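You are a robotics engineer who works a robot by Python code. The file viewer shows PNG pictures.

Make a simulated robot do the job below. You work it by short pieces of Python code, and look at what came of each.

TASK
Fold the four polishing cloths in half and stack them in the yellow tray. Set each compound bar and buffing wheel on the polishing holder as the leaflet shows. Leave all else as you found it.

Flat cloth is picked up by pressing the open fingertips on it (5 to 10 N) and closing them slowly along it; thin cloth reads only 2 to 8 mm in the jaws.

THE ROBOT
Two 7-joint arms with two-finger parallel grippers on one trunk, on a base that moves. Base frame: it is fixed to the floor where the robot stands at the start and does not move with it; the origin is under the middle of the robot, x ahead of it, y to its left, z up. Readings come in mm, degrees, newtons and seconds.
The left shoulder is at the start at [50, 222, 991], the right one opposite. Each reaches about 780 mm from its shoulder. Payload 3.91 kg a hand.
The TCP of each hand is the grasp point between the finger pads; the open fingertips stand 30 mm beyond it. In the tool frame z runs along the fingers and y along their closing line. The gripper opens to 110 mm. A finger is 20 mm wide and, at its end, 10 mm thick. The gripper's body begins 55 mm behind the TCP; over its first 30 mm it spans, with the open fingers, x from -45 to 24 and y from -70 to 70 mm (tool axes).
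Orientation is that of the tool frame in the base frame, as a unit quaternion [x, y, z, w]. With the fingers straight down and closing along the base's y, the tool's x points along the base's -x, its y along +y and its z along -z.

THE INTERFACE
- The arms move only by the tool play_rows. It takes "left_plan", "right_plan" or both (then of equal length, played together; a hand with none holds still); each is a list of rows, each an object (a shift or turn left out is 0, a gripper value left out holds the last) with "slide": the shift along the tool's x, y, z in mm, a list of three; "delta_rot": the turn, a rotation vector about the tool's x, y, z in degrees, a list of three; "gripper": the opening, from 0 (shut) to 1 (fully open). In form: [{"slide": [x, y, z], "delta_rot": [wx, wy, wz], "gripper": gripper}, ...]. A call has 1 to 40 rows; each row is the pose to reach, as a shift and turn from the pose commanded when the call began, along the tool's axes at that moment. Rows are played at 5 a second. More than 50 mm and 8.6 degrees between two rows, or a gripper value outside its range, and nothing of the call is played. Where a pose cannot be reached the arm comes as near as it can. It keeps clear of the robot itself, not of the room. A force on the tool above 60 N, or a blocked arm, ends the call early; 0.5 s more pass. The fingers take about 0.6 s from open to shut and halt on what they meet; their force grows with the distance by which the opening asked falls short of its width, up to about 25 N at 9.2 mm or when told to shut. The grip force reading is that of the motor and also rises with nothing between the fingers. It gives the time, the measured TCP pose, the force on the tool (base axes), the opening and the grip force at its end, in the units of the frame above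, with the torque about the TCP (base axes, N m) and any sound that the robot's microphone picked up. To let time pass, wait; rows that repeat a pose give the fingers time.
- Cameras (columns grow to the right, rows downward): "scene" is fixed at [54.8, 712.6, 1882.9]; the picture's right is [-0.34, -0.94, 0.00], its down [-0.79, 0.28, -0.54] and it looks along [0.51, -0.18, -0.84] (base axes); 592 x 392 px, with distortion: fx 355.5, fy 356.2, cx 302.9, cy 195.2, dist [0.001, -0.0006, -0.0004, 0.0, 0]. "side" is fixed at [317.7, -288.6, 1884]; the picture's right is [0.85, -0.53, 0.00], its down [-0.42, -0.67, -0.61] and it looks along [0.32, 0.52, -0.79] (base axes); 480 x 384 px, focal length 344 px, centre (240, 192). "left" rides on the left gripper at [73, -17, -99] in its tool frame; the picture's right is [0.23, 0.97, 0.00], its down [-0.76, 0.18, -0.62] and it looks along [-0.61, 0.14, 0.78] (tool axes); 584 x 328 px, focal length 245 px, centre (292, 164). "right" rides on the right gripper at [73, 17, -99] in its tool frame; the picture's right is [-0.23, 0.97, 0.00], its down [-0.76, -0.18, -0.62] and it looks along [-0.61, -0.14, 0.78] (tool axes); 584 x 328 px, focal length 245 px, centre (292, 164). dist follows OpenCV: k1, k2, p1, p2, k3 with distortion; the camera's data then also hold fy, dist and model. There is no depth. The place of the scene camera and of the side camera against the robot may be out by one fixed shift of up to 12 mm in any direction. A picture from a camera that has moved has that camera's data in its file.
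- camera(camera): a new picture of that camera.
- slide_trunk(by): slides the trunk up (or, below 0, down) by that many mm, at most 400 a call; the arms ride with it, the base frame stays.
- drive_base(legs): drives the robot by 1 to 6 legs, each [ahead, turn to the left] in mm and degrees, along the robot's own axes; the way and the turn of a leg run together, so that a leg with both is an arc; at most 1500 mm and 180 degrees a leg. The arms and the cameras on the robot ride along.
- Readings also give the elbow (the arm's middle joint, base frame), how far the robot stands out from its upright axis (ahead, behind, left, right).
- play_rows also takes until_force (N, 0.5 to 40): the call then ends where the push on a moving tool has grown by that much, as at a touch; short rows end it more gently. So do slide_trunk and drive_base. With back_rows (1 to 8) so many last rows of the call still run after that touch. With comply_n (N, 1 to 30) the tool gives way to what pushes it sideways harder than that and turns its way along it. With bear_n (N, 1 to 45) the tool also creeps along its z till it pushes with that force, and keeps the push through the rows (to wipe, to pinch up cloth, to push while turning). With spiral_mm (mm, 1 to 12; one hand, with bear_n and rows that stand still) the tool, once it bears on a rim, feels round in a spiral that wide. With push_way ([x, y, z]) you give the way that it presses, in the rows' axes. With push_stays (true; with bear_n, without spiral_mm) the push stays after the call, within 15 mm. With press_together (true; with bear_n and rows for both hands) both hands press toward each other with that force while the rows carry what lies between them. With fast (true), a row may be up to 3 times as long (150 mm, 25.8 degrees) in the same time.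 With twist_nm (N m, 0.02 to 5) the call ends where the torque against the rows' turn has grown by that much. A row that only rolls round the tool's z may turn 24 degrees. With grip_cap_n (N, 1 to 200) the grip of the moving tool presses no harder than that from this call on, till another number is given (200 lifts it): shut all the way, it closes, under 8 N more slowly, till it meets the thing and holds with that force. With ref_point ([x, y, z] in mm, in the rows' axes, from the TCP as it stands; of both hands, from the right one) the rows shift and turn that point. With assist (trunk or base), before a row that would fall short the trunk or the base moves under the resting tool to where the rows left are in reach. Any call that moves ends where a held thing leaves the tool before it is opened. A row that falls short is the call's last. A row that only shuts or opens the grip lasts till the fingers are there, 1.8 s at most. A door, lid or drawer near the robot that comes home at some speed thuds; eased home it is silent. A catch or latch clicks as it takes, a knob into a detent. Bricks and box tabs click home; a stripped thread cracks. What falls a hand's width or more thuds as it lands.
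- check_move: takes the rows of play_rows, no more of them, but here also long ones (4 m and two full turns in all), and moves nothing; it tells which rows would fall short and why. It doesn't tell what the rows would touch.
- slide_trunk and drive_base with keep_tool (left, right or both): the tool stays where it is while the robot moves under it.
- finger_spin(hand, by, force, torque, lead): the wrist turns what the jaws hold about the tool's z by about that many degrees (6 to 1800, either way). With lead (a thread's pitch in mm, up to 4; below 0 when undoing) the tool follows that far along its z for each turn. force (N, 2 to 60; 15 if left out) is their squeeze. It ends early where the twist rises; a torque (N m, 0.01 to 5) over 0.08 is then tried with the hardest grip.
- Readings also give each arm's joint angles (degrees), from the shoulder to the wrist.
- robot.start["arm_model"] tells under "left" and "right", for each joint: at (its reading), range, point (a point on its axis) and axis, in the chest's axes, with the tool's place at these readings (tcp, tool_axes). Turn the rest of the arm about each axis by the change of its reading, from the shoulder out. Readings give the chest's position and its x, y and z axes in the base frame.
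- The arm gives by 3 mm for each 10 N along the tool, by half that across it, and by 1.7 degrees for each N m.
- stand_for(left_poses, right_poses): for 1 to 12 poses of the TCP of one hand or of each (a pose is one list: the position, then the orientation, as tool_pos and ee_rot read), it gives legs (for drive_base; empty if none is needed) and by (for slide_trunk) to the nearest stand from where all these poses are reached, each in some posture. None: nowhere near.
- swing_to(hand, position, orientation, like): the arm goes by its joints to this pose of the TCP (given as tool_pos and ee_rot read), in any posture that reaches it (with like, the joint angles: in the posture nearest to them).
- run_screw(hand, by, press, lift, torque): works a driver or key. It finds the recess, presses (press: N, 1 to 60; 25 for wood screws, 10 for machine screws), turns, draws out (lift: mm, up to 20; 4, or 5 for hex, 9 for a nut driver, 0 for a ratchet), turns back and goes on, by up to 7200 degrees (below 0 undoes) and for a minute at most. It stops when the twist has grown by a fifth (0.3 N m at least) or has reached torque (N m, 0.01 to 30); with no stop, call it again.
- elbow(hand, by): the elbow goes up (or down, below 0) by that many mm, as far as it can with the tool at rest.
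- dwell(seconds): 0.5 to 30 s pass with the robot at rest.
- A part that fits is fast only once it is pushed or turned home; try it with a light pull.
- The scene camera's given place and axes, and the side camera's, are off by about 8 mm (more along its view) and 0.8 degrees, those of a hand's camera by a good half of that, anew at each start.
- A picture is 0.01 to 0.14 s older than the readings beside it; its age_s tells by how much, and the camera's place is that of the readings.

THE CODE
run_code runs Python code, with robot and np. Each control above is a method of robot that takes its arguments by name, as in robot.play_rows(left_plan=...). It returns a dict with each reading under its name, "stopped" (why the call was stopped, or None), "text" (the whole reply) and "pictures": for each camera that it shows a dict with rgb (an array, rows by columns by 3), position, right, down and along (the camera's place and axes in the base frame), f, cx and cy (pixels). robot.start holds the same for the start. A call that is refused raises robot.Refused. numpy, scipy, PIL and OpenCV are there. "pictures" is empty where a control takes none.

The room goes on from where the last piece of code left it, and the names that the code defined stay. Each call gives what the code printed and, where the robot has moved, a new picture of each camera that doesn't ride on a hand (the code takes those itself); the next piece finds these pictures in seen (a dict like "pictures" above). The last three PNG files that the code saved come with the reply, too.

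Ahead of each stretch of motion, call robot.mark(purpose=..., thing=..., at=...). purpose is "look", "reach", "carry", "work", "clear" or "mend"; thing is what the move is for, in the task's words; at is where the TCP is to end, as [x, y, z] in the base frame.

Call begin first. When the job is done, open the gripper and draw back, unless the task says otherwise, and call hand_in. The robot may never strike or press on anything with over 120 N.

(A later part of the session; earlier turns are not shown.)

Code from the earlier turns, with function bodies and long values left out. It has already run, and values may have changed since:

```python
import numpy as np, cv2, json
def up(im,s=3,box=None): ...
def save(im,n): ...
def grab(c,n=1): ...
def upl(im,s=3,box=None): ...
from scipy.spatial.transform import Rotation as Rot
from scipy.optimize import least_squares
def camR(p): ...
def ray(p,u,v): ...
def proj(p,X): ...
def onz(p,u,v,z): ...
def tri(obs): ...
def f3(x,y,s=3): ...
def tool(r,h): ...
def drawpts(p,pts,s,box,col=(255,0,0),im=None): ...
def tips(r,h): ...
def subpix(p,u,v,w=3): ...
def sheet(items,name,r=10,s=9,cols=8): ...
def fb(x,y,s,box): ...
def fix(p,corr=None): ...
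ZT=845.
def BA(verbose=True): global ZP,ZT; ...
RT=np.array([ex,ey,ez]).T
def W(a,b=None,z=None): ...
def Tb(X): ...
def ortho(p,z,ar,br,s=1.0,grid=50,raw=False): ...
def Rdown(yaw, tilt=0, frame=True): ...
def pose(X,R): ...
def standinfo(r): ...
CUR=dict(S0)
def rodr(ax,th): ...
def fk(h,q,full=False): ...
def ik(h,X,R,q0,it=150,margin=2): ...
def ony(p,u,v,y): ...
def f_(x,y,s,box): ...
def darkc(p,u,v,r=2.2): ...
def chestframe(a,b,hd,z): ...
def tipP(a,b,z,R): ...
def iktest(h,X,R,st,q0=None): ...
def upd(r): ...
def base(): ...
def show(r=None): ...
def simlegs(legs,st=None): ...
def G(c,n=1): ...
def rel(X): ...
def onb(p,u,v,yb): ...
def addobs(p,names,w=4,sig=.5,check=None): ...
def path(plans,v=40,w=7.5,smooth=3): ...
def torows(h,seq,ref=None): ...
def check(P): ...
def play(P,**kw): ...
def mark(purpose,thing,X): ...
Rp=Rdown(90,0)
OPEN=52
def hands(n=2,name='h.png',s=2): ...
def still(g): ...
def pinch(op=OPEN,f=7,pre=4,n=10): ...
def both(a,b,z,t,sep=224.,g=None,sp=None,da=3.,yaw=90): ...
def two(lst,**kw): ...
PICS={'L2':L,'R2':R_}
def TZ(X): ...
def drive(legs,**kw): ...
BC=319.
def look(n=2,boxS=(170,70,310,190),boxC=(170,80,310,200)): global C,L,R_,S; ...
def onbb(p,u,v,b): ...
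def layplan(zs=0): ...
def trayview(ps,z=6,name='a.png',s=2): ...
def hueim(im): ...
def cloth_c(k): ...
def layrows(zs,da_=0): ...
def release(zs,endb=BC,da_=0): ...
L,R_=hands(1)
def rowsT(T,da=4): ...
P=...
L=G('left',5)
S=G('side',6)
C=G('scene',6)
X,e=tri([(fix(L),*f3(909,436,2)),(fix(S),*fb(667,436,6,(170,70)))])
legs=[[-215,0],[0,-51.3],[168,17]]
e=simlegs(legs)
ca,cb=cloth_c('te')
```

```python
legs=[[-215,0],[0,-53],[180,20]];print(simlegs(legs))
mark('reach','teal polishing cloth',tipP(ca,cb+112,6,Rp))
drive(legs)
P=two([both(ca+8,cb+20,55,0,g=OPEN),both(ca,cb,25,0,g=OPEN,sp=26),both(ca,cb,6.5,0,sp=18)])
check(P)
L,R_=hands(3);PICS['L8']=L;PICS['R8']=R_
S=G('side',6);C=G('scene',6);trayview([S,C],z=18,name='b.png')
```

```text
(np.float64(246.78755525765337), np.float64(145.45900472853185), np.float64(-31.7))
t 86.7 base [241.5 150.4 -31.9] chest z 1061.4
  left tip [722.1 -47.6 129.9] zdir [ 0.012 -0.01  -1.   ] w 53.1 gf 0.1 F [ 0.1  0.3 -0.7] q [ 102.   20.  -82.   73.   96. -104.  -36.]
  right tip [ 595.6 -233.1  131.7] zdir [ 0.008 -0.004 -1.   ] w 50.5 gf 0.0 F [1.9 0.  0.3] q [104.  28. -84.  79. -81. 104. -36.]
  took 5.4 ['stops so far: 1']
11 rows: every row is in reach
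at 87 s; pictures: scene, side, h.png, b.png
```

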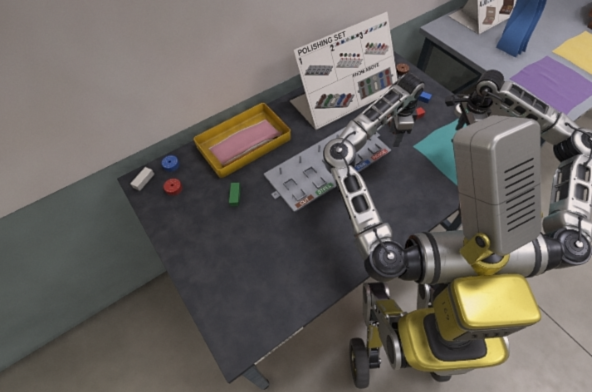

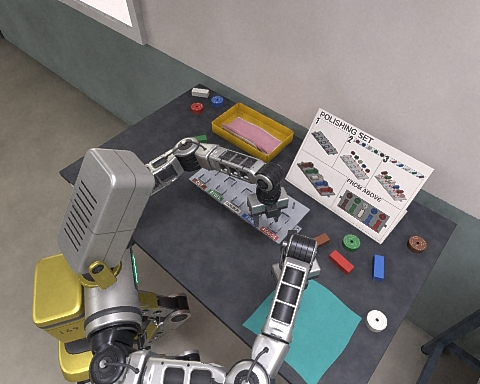

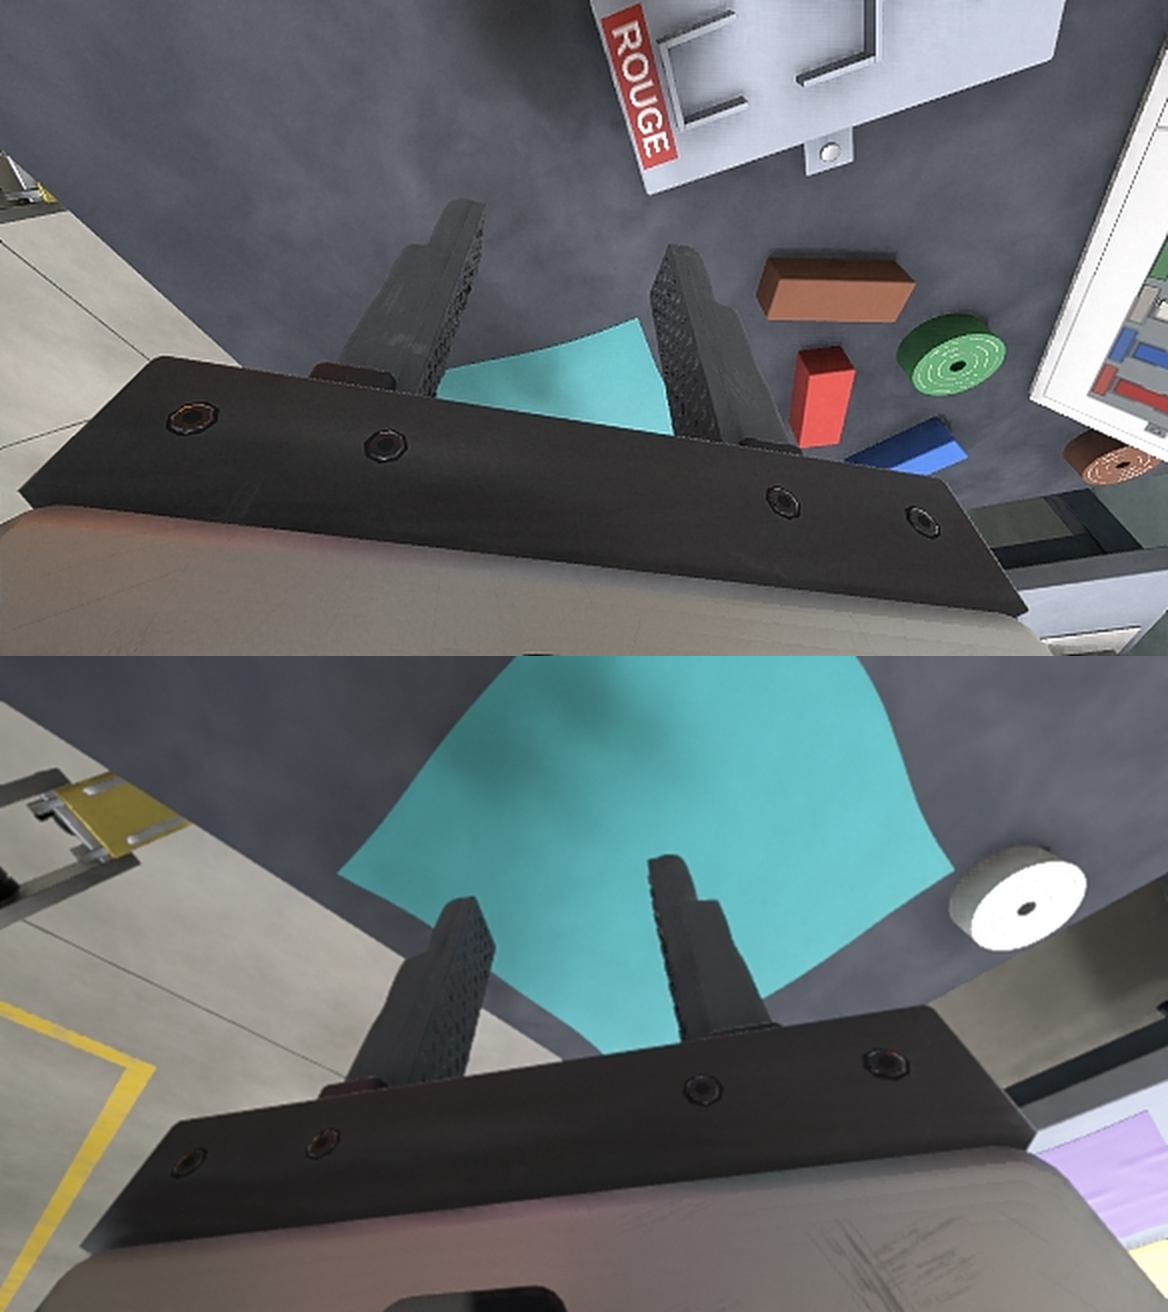

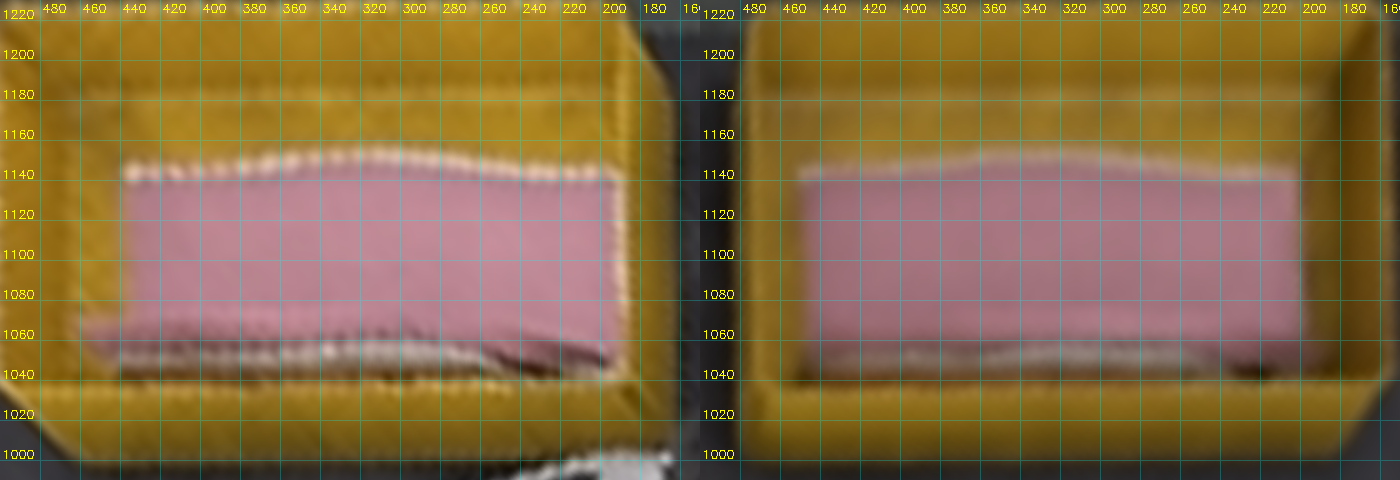

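```python
addobs(PICS['L8'],['te_fl','h_nr','h_fr'],sig=.6);addobs(PICS['R8'],['te_nl','te_fr'],sig=.6)
mark('reach','teal polishing cloth',P['left'][-1][0])
r=play(P)
L,R_=hands(name='b.png');PICS['L9']=L;PICS['R9']=R_
addobs(L,['te_nl','te_fl'],sig=.7);addobs(R_,['te_nr','te_fr'],sig=.7)
ok=r['stopped'] is None and all(np.linalg.norm(tool(CUR,h)[0]-P[h][-1][0])<3 for h in P)
if ok:
    mark('work','teal polishing cloth',tipP(ca,cb+112,3,Rp))
    r=pinch(pre=3,n=9)
    L,R_=hands()
```

```text
te_fl [-0.7 -0.2]; h_nr [-0.7 -0.5]; h_fr [-0.1 -0.3]; 
te_nl [-0.3 -0.8]; te_fr [-0.5 -1.5]; 
t 89.5 base [243.6 150.4 -32. ] chest z 1060.5
  left tip [ 592.5 -192.2    6.2] zdir [-0.001  0.002 -1.   ] w 53.1 gf 0.0 F [ 0.6  0.1 -1.3] q [ 91. -10. -89.  56.  90. -92.   8.]
  right tip [ 589.4 -415.7    6.6] zdir [ 0.001 -0.002 -1.   ] w 50.5 gf 0.1 F [ 0.9 -1.1  3.2] q [  91.   33.  -88.   51.  -91.   92. -104.]
  NOTE ["left joints allow a turn about the tool's z of: [180.0, -160.0]", "right joints allow a turn about the tool's z of: [270.0, -60.0]", 'stops so far: 1']
te_nl [-0.7  1. ]; te_fl [-1.9  2.1]; 
te_nr [-2.3 -2.1]; te_fr [ 0.8 -1.9]; 
t 103.4 base [243.7 150.5 -32. ] chest z 1060.5
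  left tip [ 592.8 -192.1    3.4] zdir [ 0.004 -0.002 -1.   ] w 2.3 gf 6.8 F [0.9 1.3 6.6] q [ 90. -10. -88.  56.  89. -92.   8.]
  right tip [ 589.  -415.6    3.6] zdir [-0.003  0.    -1.   ] w 2.0 gf 25.1 F [-0.4 -0.7  5.7] q [  90.   32.  -88.   50.  -91.   92. -104.]
['left_mean force: [1.15, 1.1, 6.81]', 'right_mean force: [0.68, -1.08, 6.76]', "left joints allow a turn about the tool's z of: [180.0, -160.0]", "right joints allow a turn about the tool's z of: [270.0, -60.0]", 'stops so far: 1']
at 103 s; pictures: scene, side, b.png, h.png
```

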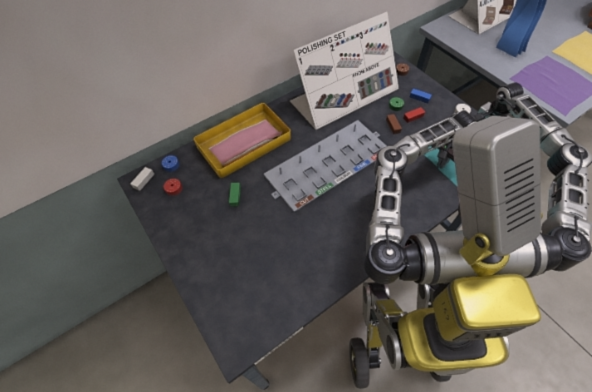

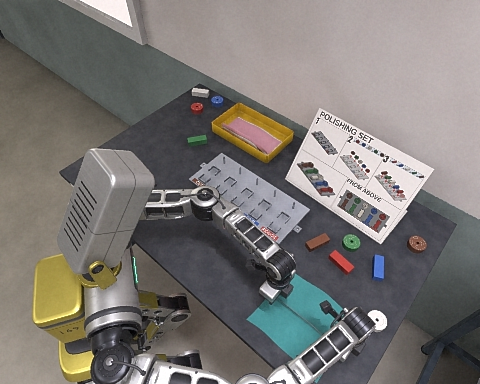

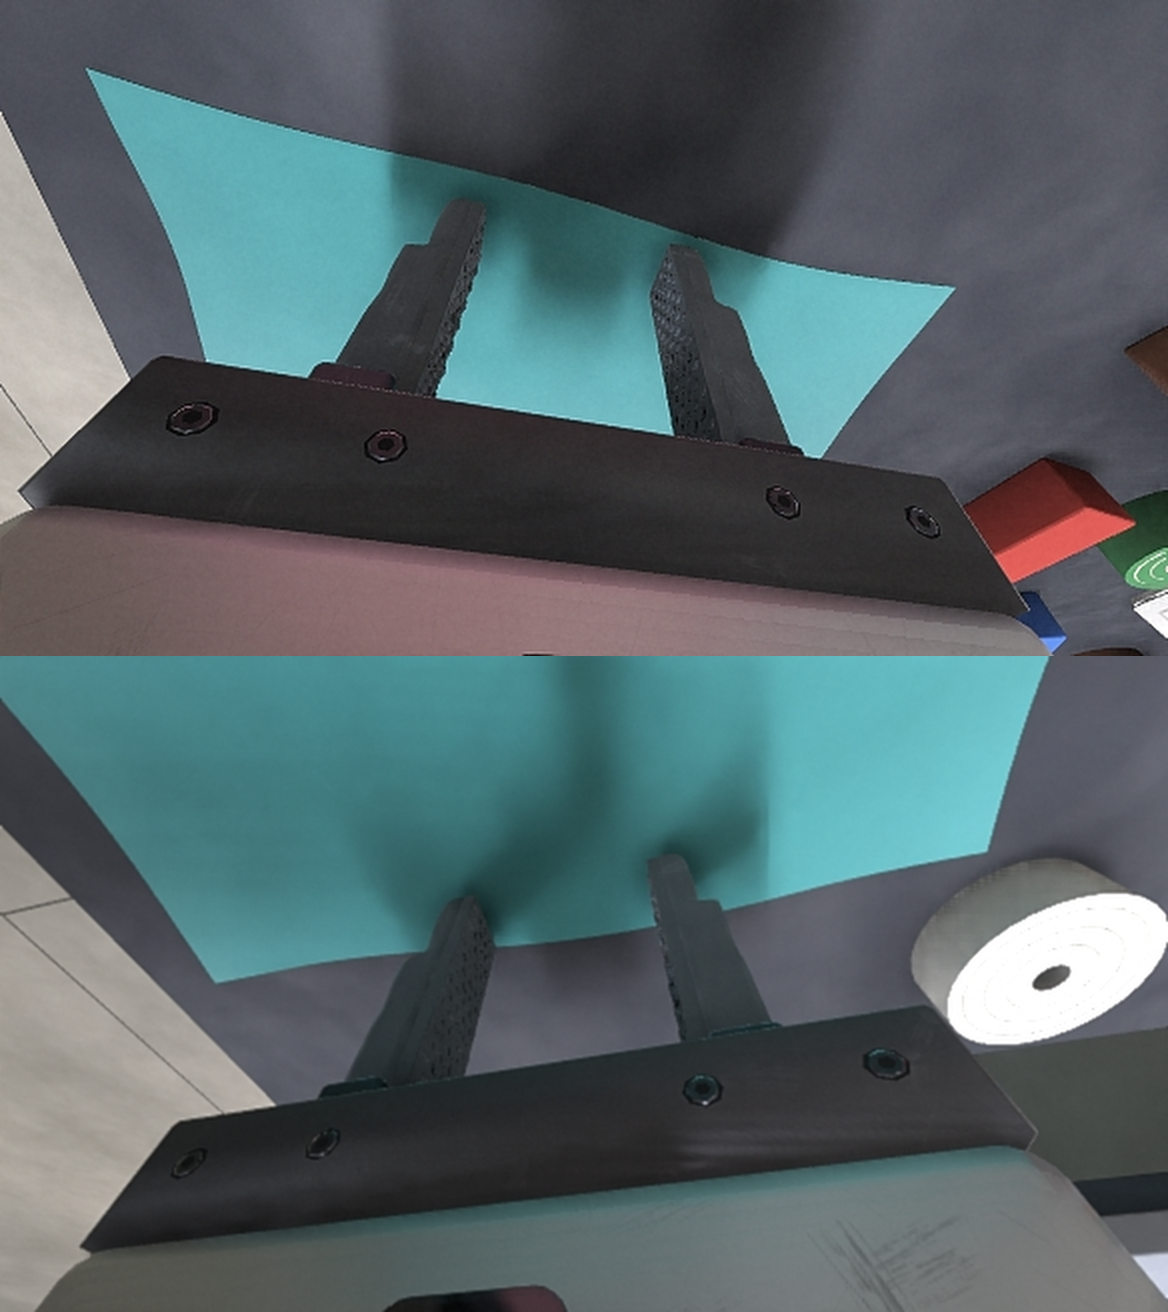

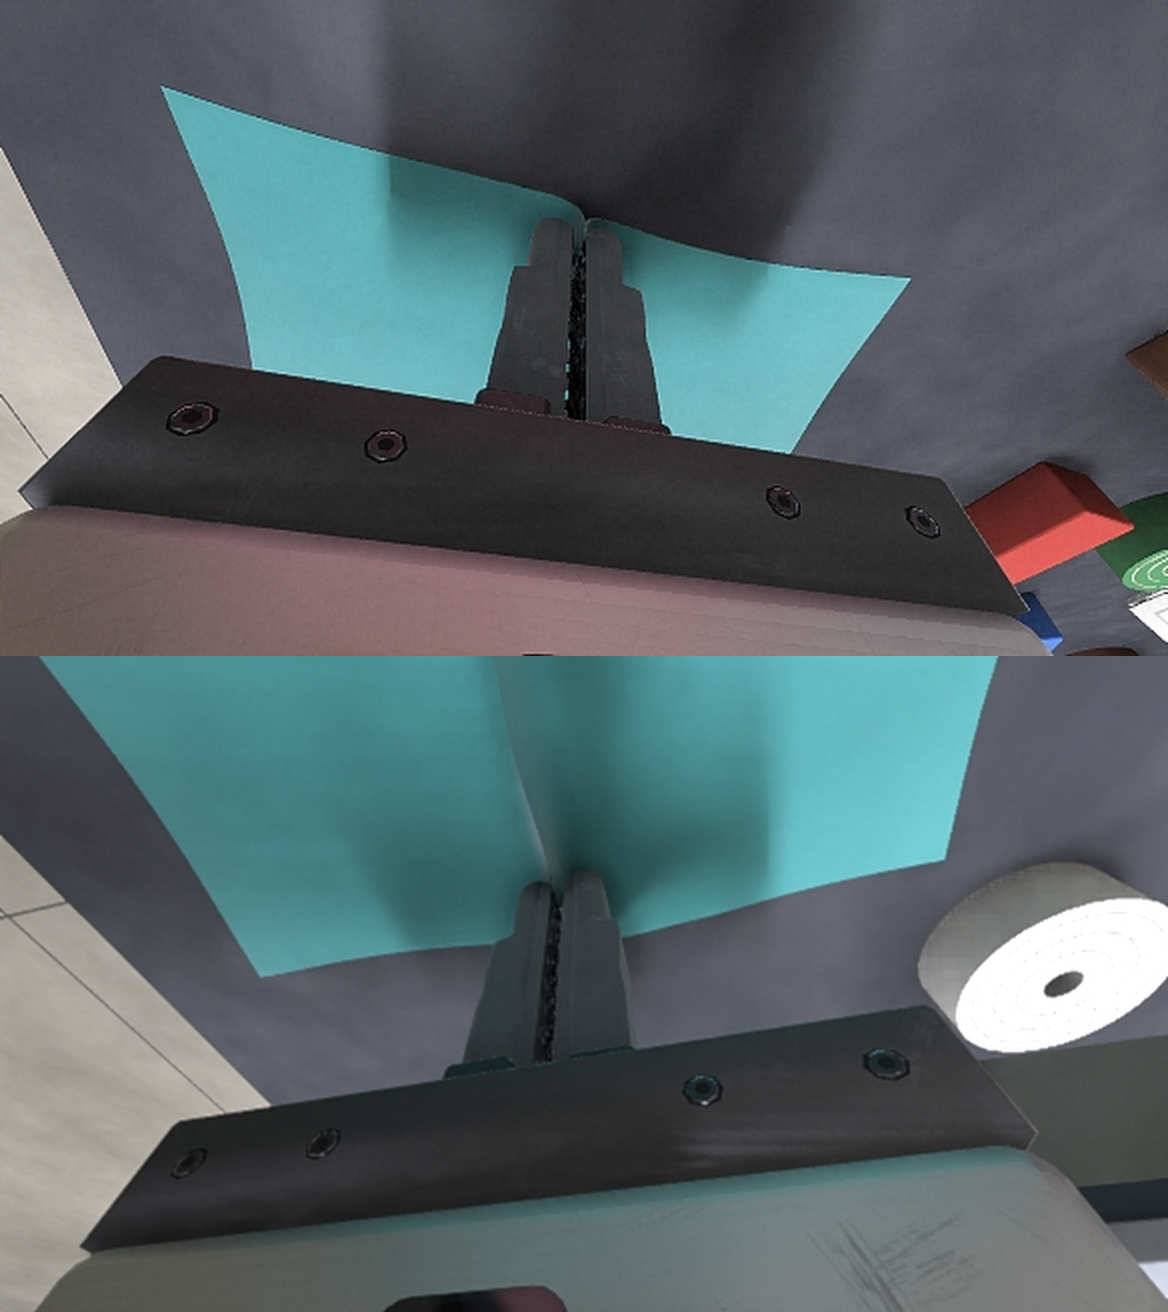

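```python
def bothY(a,b,z,t,psi,sep=224.,g=None,sp=None,da=3.):
    Rz=Rot.from_euler('z',psi,degrees=True).as_matrix();R=RT@Rz@RT.T@Rdown(90,t);ex_=() if sp is None else (sp,)
    o=Rz@np.array([da/2,sep/2,0])
    return (tipP(a+o[0],b+o[1],z,R),R,g,*ex_),(tipP(a-o[0],b-o[1],z,R),R,g,*ex_)
P=two([both(ca,cb,12,0,sp=8),both(ca,cb+3,105,0,sp=28),bothY(592,-240,165,3,-8,sp=32),bothY(596,-180,182,6,-16),bothY(600,-125,186,9,-24),bothY(608,-75,186,12,-32)])
check(P)
mark('carry','teal polishing cloth',P['left'][-1][0])
play(P)
L,R_=hands(2);PICS['L10']=L;PICS['R10']=R_
b0=base()
def retlegs(x): return [[-x[0],-20],[0,-b0[2]+20+0.3],[x[1],0]]
s=least_squares(lambda x:np.array(simlegs(retlegs(x)))[:2]-[324,298],[200,200]).x
legs=retlegs(s);print(legs,simlegs(legs))
```

```text
15 rows: every row is in reach
t 106.9 base [243.6 150.4 -32. ] chest z 1061.7
  left tip [669.4  18.9 182. ] zdir [ 0.175 -0.107 -0.979] w 2.3 gf 7.2 F [-2.5 -2.3 -0.1] q [ 114.   34.  -84.  103.  103. -100.  -20.]
  right tip [ 547.2 -169.1  183.2] zdir [ 0.183 -0.108 -0.977] w 2.0 gf 24.8 F [0.5 0.6 1.3] q [114.  34. -84. 104. -77. 100. -18.]
  NOTE ["left joints allow a turn about the tool's z of: [150.0, -220.0]", "right joints allow a turn about the tool's z of: [220.0, -150.0]", 'stops so far: 1']
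[[np.float64(-219.7342852963892), -20], [0, np.float64(52.3)], [np.float64(242.83919646552704), 0]] (np.float64(324.00000000000006), np.float64(298.0), np.float64(0.30000000000000043))
at 107 s; pictures: scene, side, h.png
```

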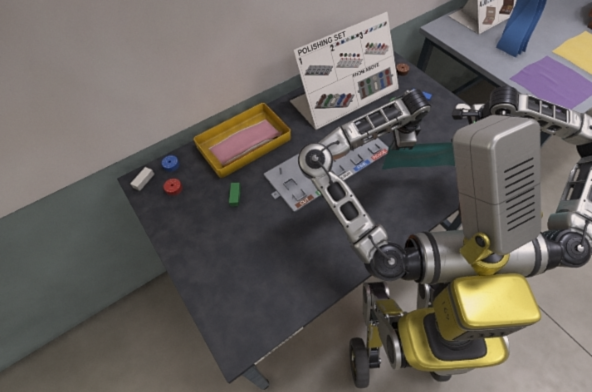

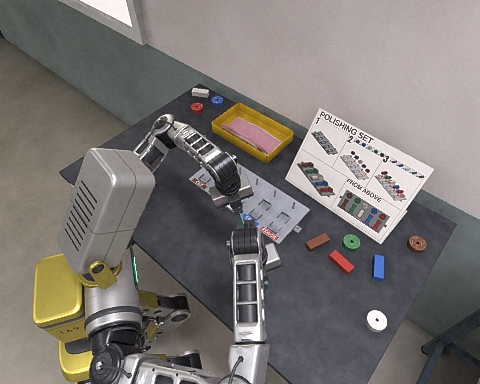

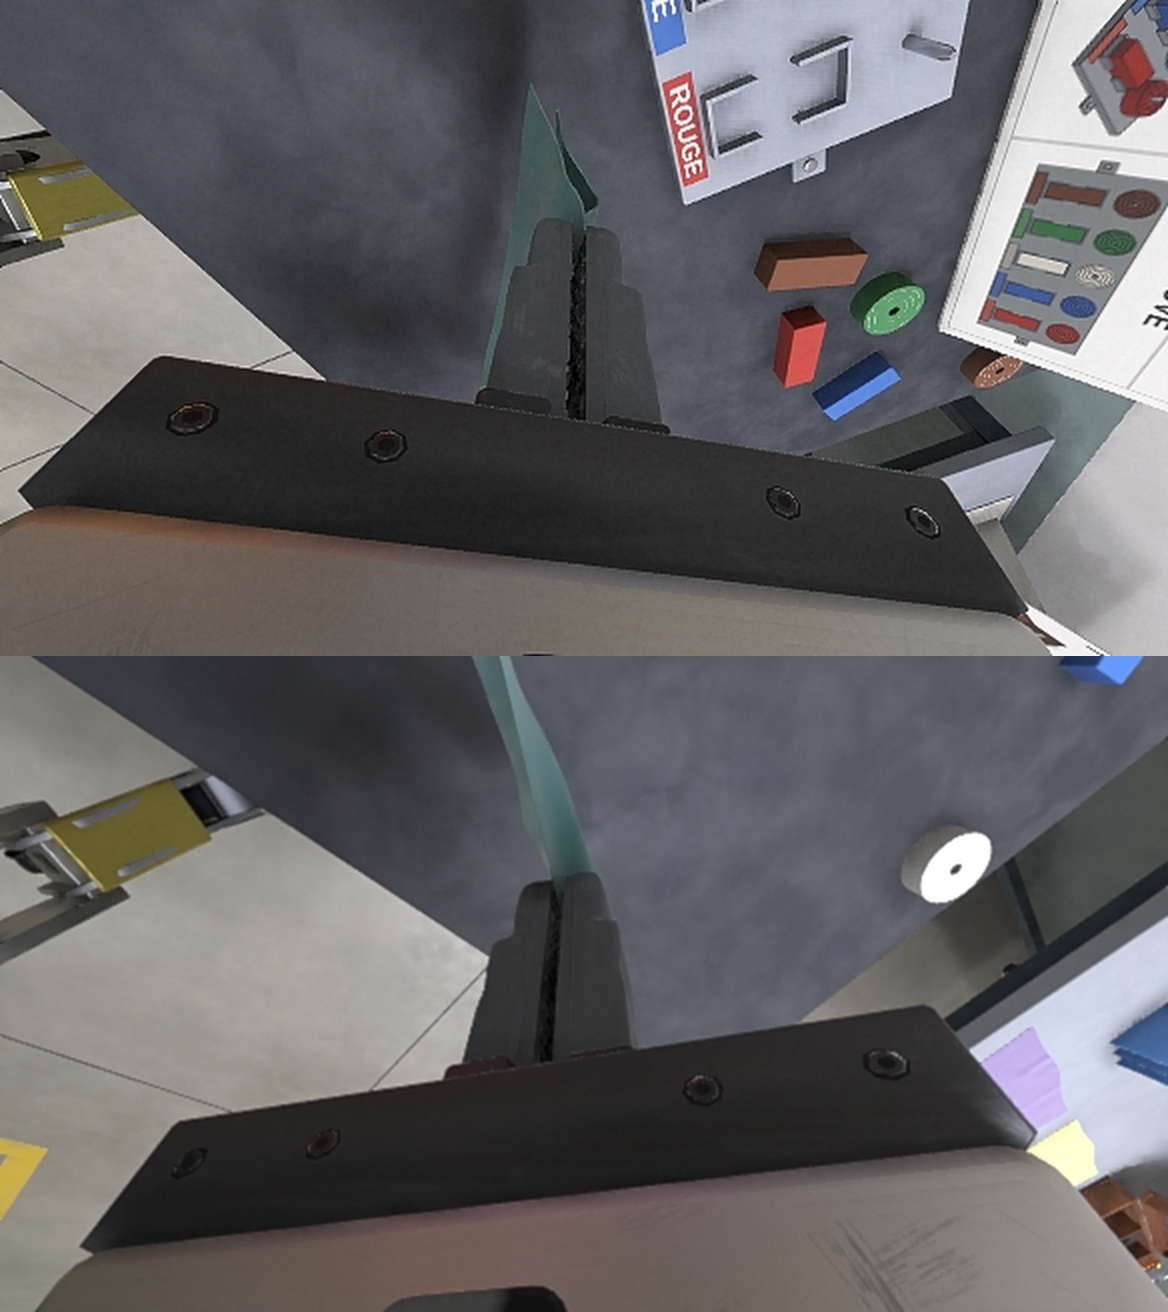

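```python
for aa,bb in [(1005,0),(1015,100),(1020,250),(1030,100),(1040,100),(1050,150)]:
    r=robot.stand_for(left_poses=[pose(W(aa,bb,ZT+35),Rdown(180,0))]);s_=standinfo(r);print(aa,bb,s_ and s_[:3])
mark('carry','teal polishing cloth',W(1045,431,ZT+80))
drive(legs)
```

```text
1005 0 (array([267.5,  47.1]), np.float64(-62.0), -100.0)
1015 100 (array([267.5,  47.1]), np.float64(-62.0), -100.0)
1020 250 (array([283.4, 214. ]), np.float64(-92.0), -100.0)
1030 100 (array([267.5,  47.1]), np.float64(-62.0), -100.0)
1040 100 (array([283.4, 214. ]), np.float64(-92.0), -100.0)
1050 150 (array([283.4, 214. ]), np.float64(-92.0), -100.0)
t 112.5 base [323.  294.7   0.8] chest z 1061.7
  left tip [753.8 414.4 181.3] zdir [ 0.201  0.003 -0.98 ] w 2.3 gf 7.0 F [-0.2 -1.2 -0.7] q [ 114.   34.  -84.  103.  103. -100.  -20.]
  right tip [751.2 189.7 182.1] zdir [ 0.208  0.001 -0.978] w 2.0 gf 24.6 F [1.1 0.2 0.3] q [114.  34. -84. 104. -77. 100. -18.]
  took 5.6 ['stops so far: 1']
at 113 s; pictures: scene, side
```

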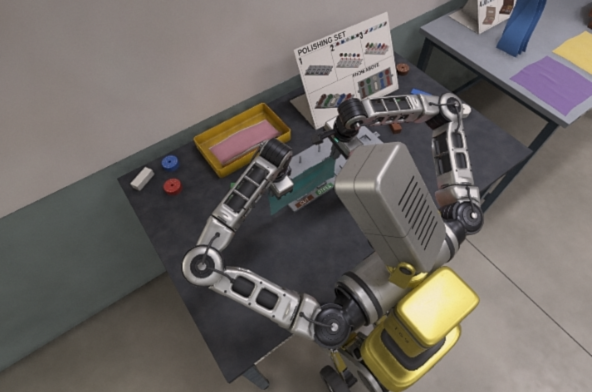

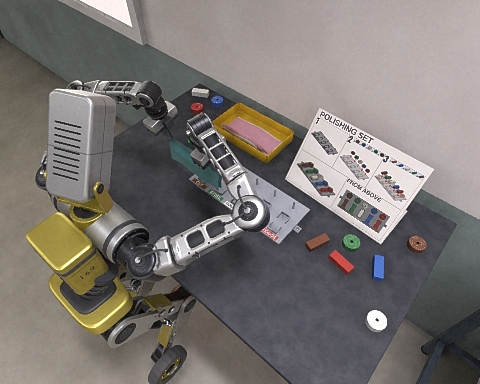

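```python
T=[(1157,BC,166,76,0),(1156,BC,141,75,0),(1144,BC,124,67,0),(1124,BC,108,58.7,0),(1104,BC,92,50.5,0),(1084,BC,76,42.5,0),(1066,BC,63,36,0),(1053,BC,55,32,0),(1047,BC,52,31,0)]
st=(*base(),1061.5)
for h,i in(('left',0),('right',1)):
    q=CUR[h+'_joint angles'];o=[]
    for a,b,z,t,g in [(930,BC,190,42,0),(1157,BC,190,76,0)]+T:
        e=both(a,b,z,t,da=4);r=iktest(h,e[i][0],e[i][1],st,q);q=r[0];o.append((r[1],r[4]))
    print(h,[(float(a),b) for a,b in o])
P=two([both(940,312,194,42,da=4),both(1157,BC,190,76,sp=30,da=4)],v=36)
r=check(P)
if 'every row' in r['text']:
    mark('carry','teal polishing cloth',P['left'][-1][0])
    play(P);look(1)
```

```text
left [(0.0, 446), (0.1, 583), (0.0, 582), (0.0, 582), (0.0, 580), (0.0, 575), (0.1, 573), (0.1, 574), (0.1, 576), (0.0, 576), (0.1, 573)]
right [(0.0, 449), (0.0, 582), (0.0, 581), (0.0, 581), (0.0, 579), (0.0, 574), (0.1, 572), (0.1, 574), (0.0, 575), (0.0, 575), (0.1, 572)]
15 rows: every row is in reach
t 118.2 base [322.9 294.7   0.8] chest z 1061.3
  left tip [1157.4  431.2  191.8] zdir [ 0.971  0.003 -0.24 ] w 2.3 gf 7.6 F [ 3.  -0.2 -1. ] q [ 94.   4. -93.  26.  41. -27. -34.]
  right tip [1153.2  206.7  191.4] zdir [ 0.969  0.003 -0.245] w 2.0 gf 24.8 F [-1.   0.6 -0.8] q [  94.   -0.  -96.   26. -140.   30.  -30.]
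  NOTE ["left joints allow a turn about the tool's z of: [150.0, -250.0]", "right joints allow a turn about the tool's z of: [210.0, -160.0]", 'stops so far: 1']
at 118 s; pictures: scene, side, h.png, a.png
```

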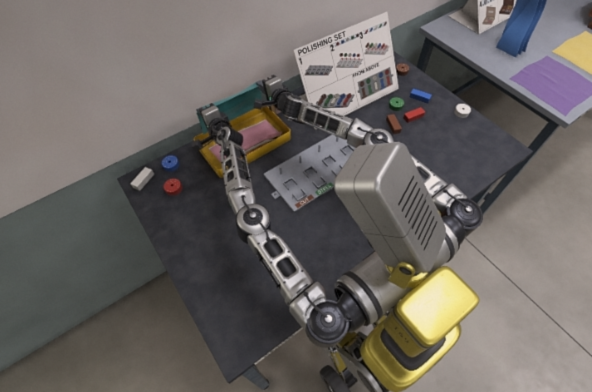

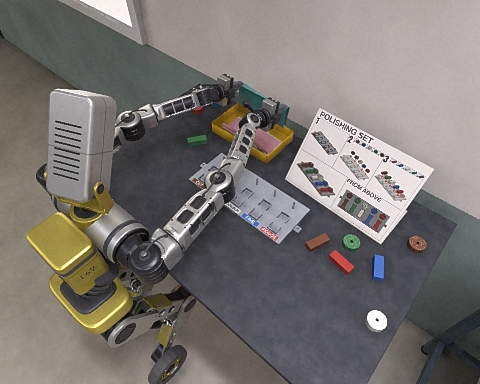

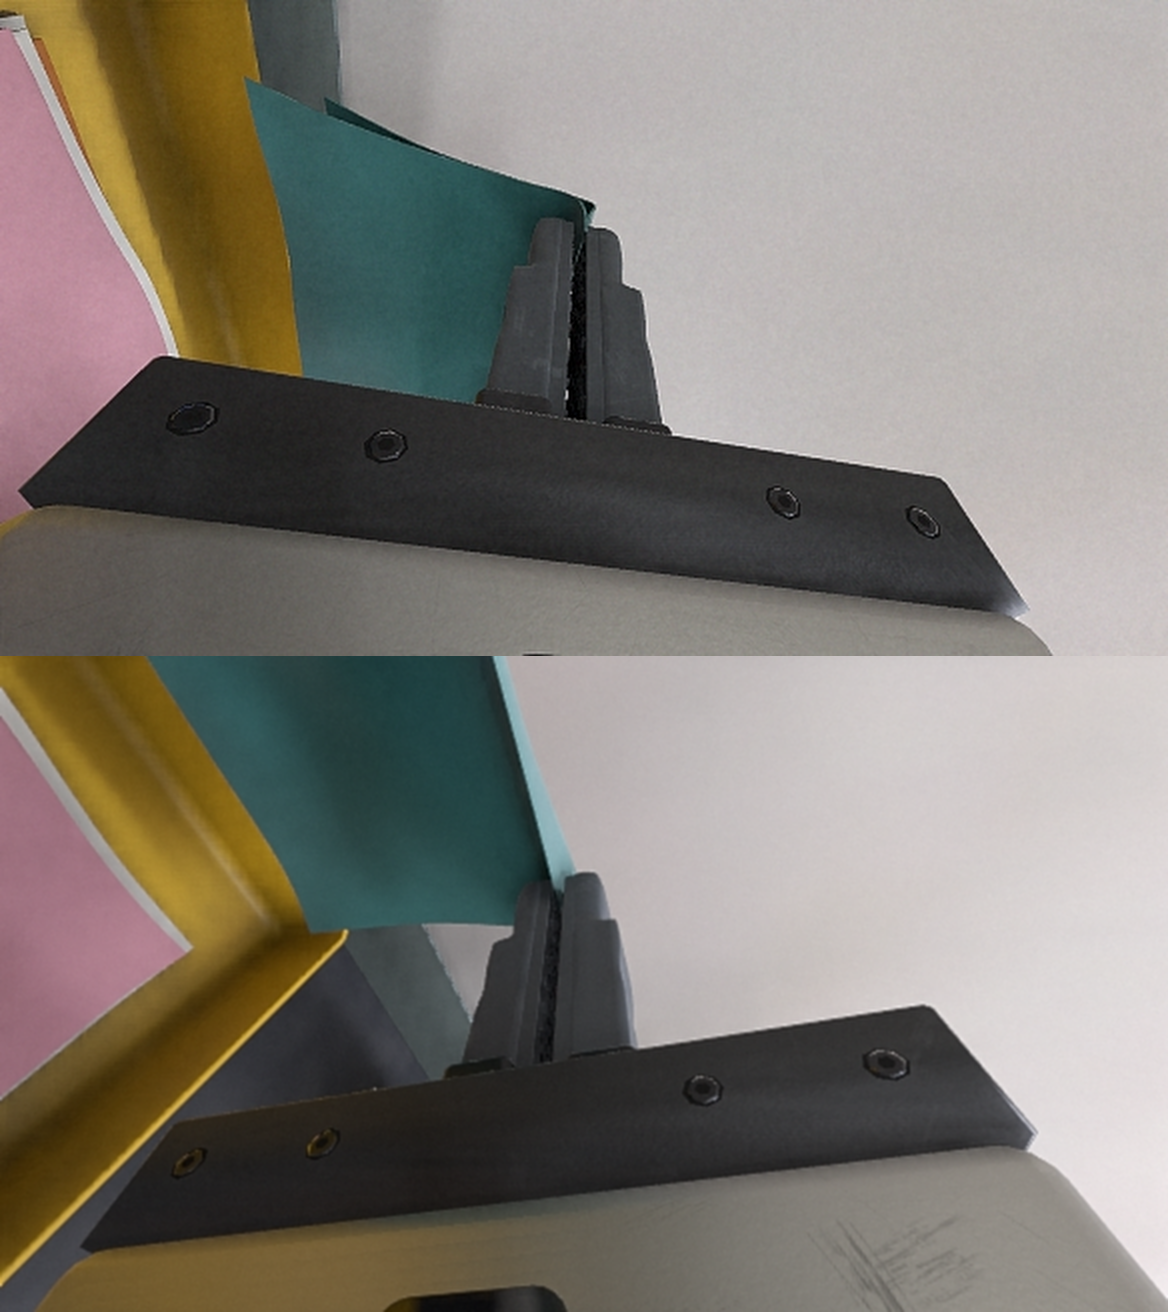

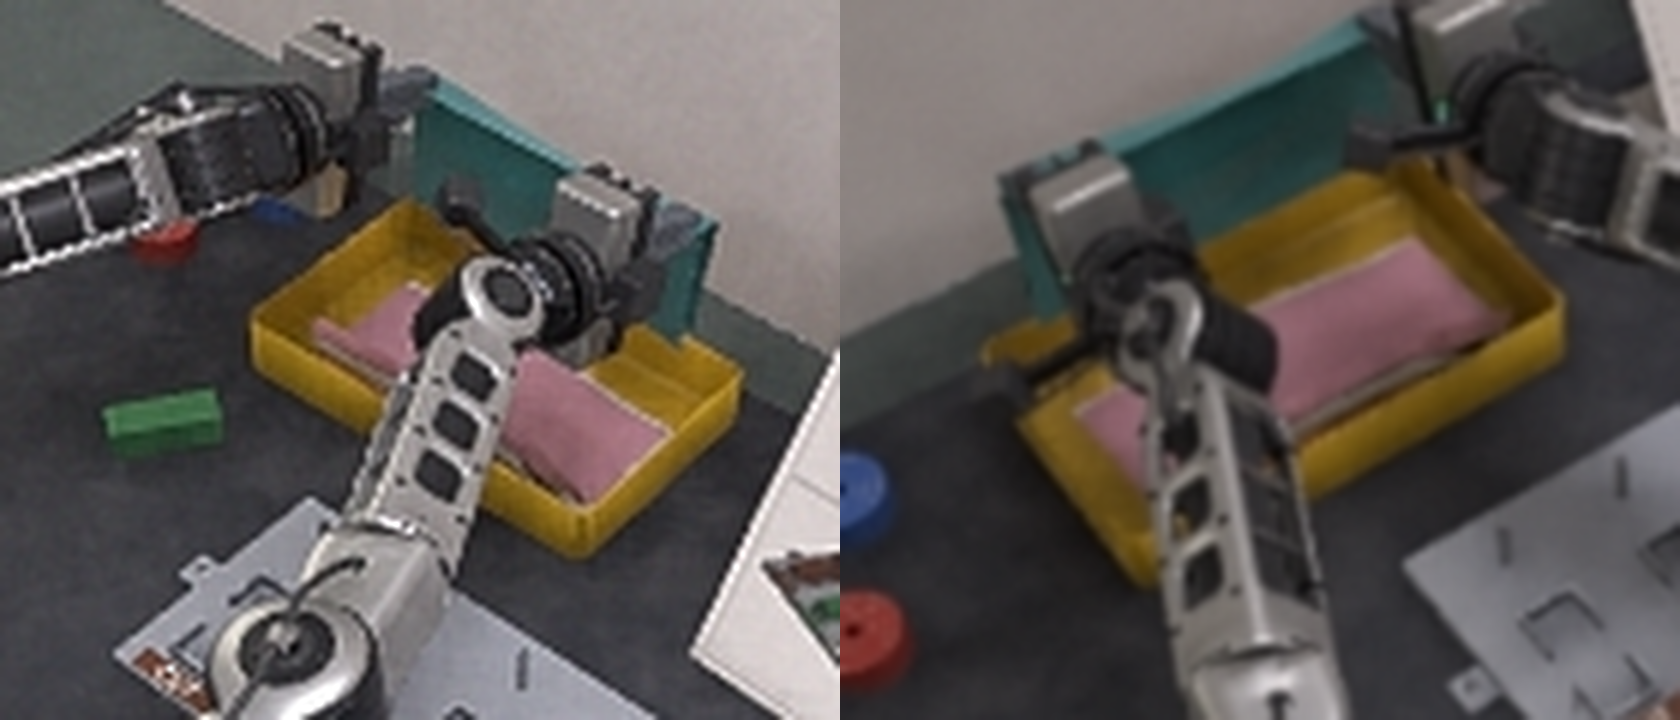

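```python
T=[(1157,BC,166,76,0),(1156,BC,140,75,0),(1144,BC,123,67,0),(1124,BC,106,58.7,0),(1104,BC,89,50.5,0),(1084,BC,72,42.5,0),(1066,BC,58,36,0),(1053,BC,50,32,0),(1047,BC,46,31,0)]
P=rowsT(T)
mark('carry','teal polishing cloth',P['left'][-1][0])
play(P)
look(2);trayview([L,R_,S,C],z=15,name='b.png')
```

```text
t 120.6 base [322.9 294.7   0.8] chest z 1065.3
  left tip [1048.4  430.9   45.5] zdir [ 0.518 -0.004 -0.856] w 2.3 gf 6.6 F [-1.6 -0.  -1. ] q [ 90.   8. -86.  36.  72. -65. -60.]
  right tip [1046.   207.3   45.6] zdir [ 0.524 -0.004 -0.852] w 2.0 gf 25.1 F [ 0.2 -0.9 -0.8] q [  91.    4.  -87.   35. -110.   66.  -55.]
  NOTE ["left joints allow a turn about the tool's z of: [110.0, -230.0]", "right joints allow a turn about the tool's z of: [230.0, -110.0]", 'stops so far: 1']
at 121 s; pictures: scene, side, h.png, a.png, b.png
```

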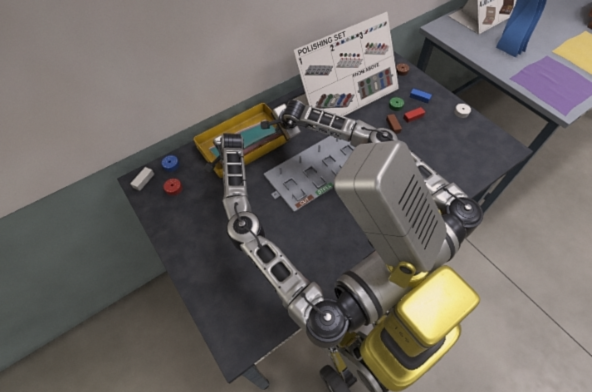

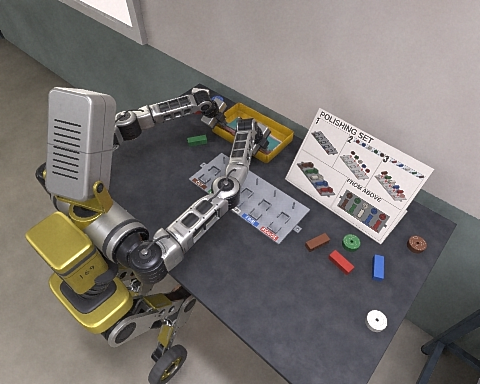

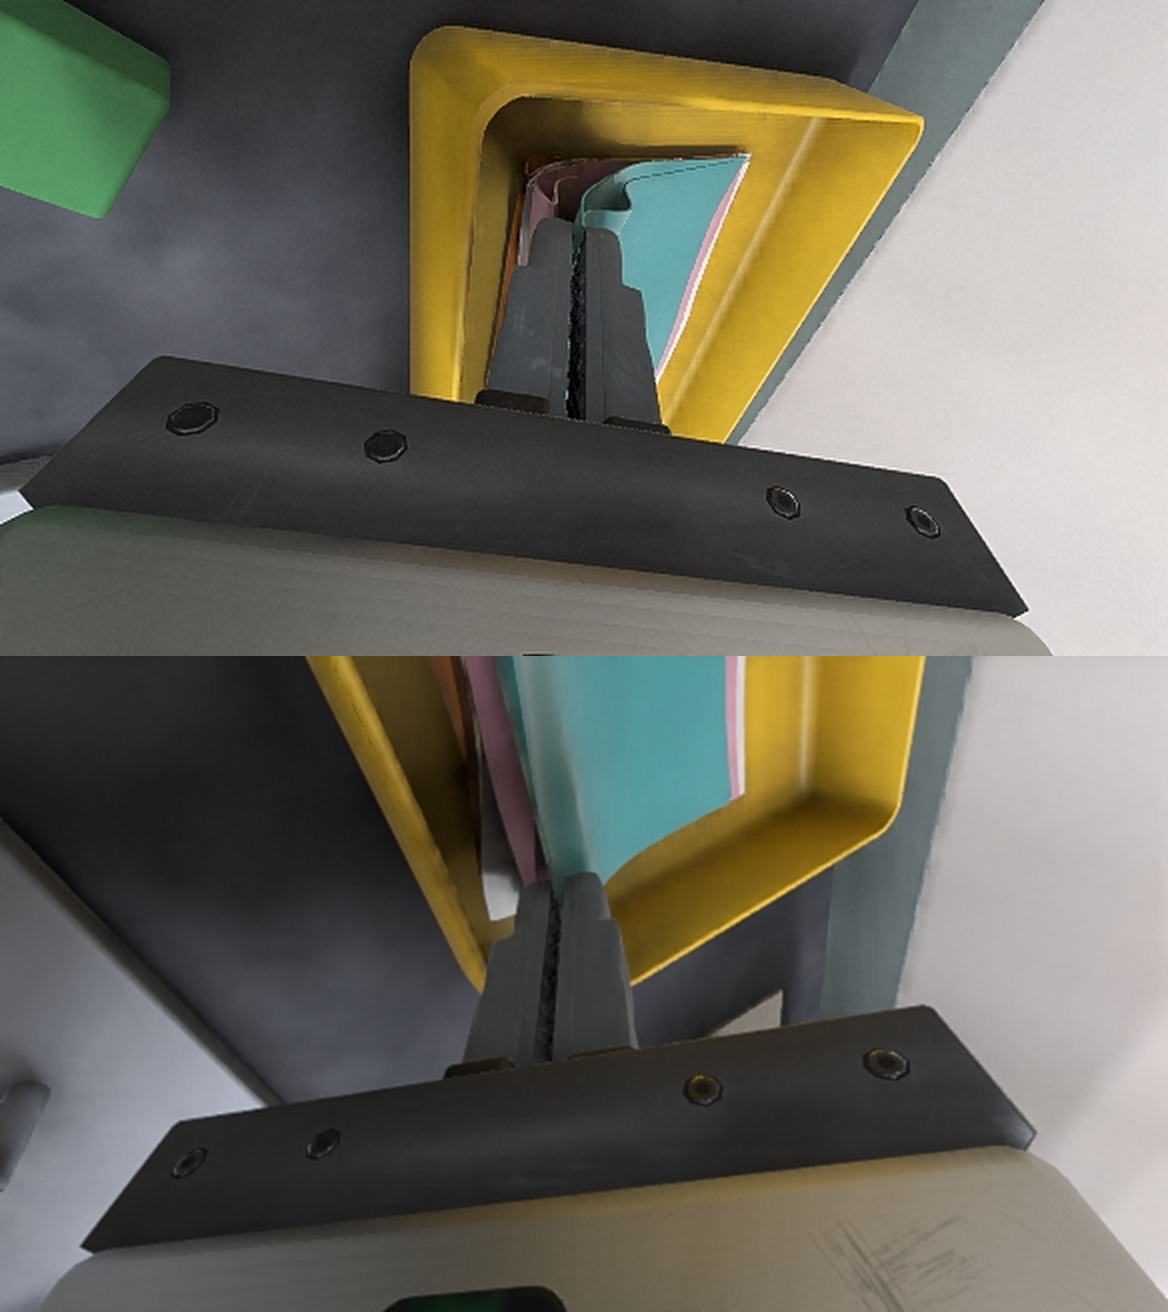

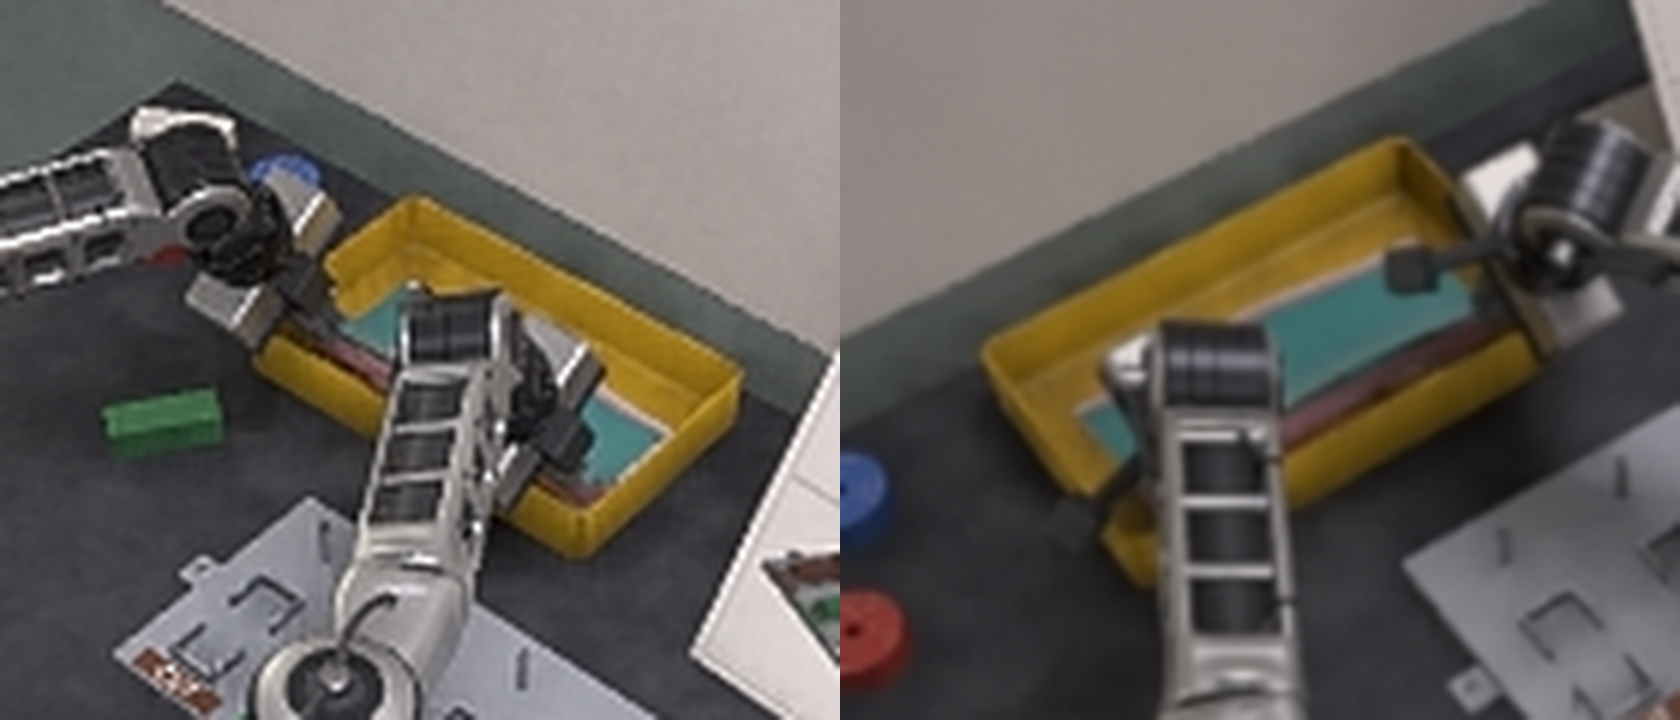

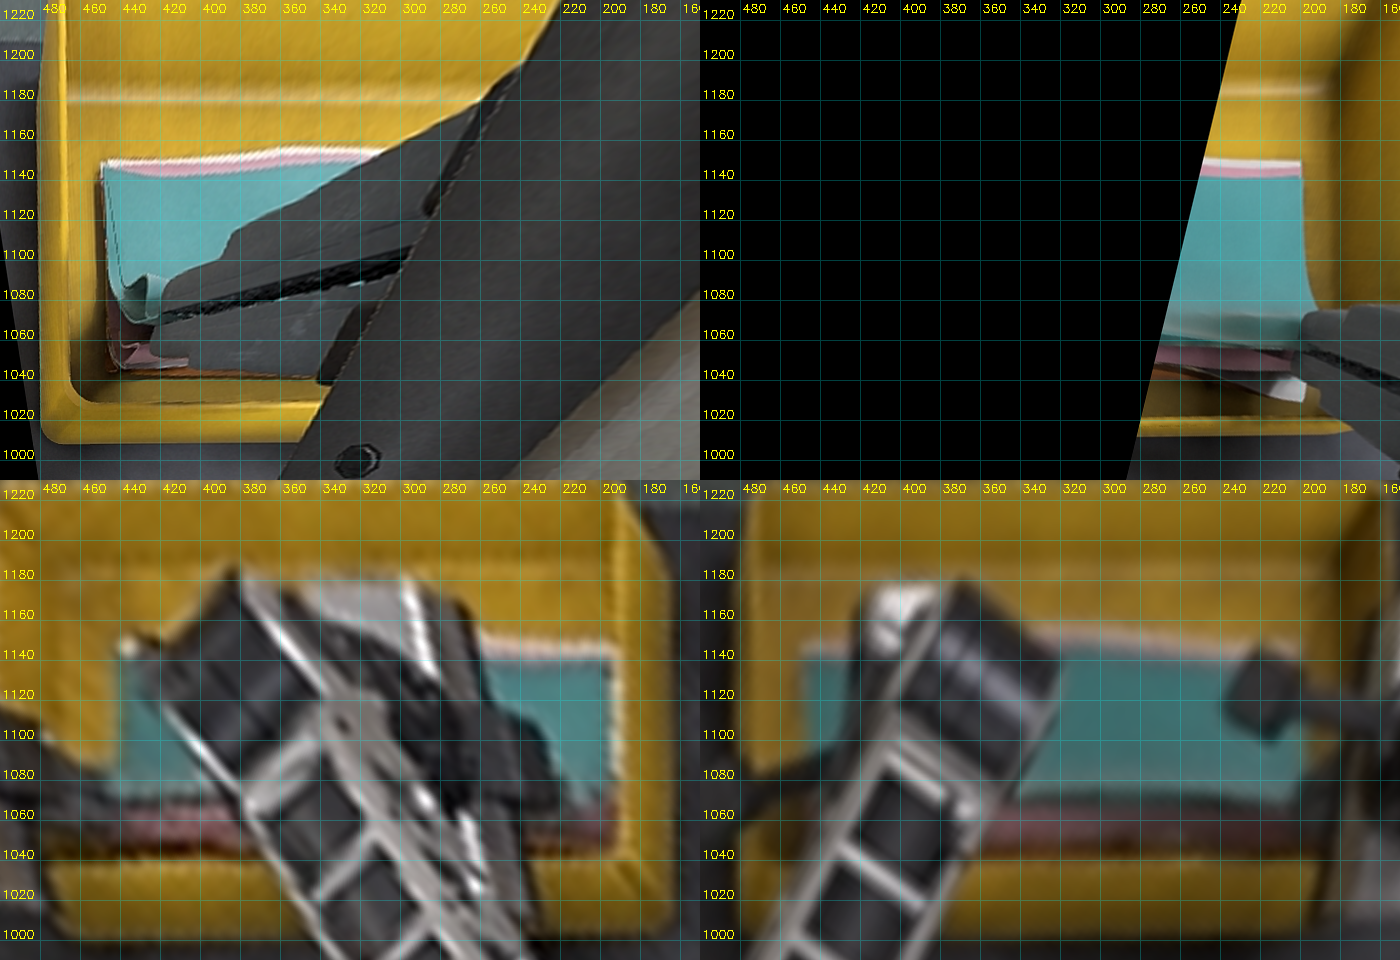

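```python
L=G('left',6);R_=G('right',6)
save(np.hstack([upl(L['rgb'],8,(235,60,385,200))]),'a.png')
save(np.hstack([upl(R_['rgb'],7,(190,0,390,160))]),'b.png')
# side section through the left end
q=fix(L);s=6
aa=np.arange(1005,1165,1/s);zz=np.arange(75,-5,-1/s);Am,Zm=np.meshgrid(aa,zz)
def section(p,b,name=None):
    q=fix(p);X=np.stack([Am,np.full_like(Am,b),Zm+ZT],-1)@RT.T;uv=proj(q,X).astype(np.float32)
    im=cv2.remap(q['rgb'],uv[...,0],uv[...,1],cv2.INTER_CUBIC)
    for g in range(1010,1165,10): x=int((g-1005)*s);cv2.line(im,(x,0),(x,8),(255,255,255),1);cv2.putText(im,str(g),(x-12,20),cv2.FONT_HERSHEY_SIMPLEX,.35,(255,255,255),1)
    for g in range(0,75,10): y=int((75-g)*s);cv2.line(im,(0,y),(8,y),(255,255,255),1);cv2.putText(im,str(g),(10,y+4),cv2.FONT_HERSHEY_SIMPLEX,.35,(255,255,255),1)
    return im
save(section(L,444),'c.png')
```

```text
at 121 s; pictures: a.png, b.png, c.png
```

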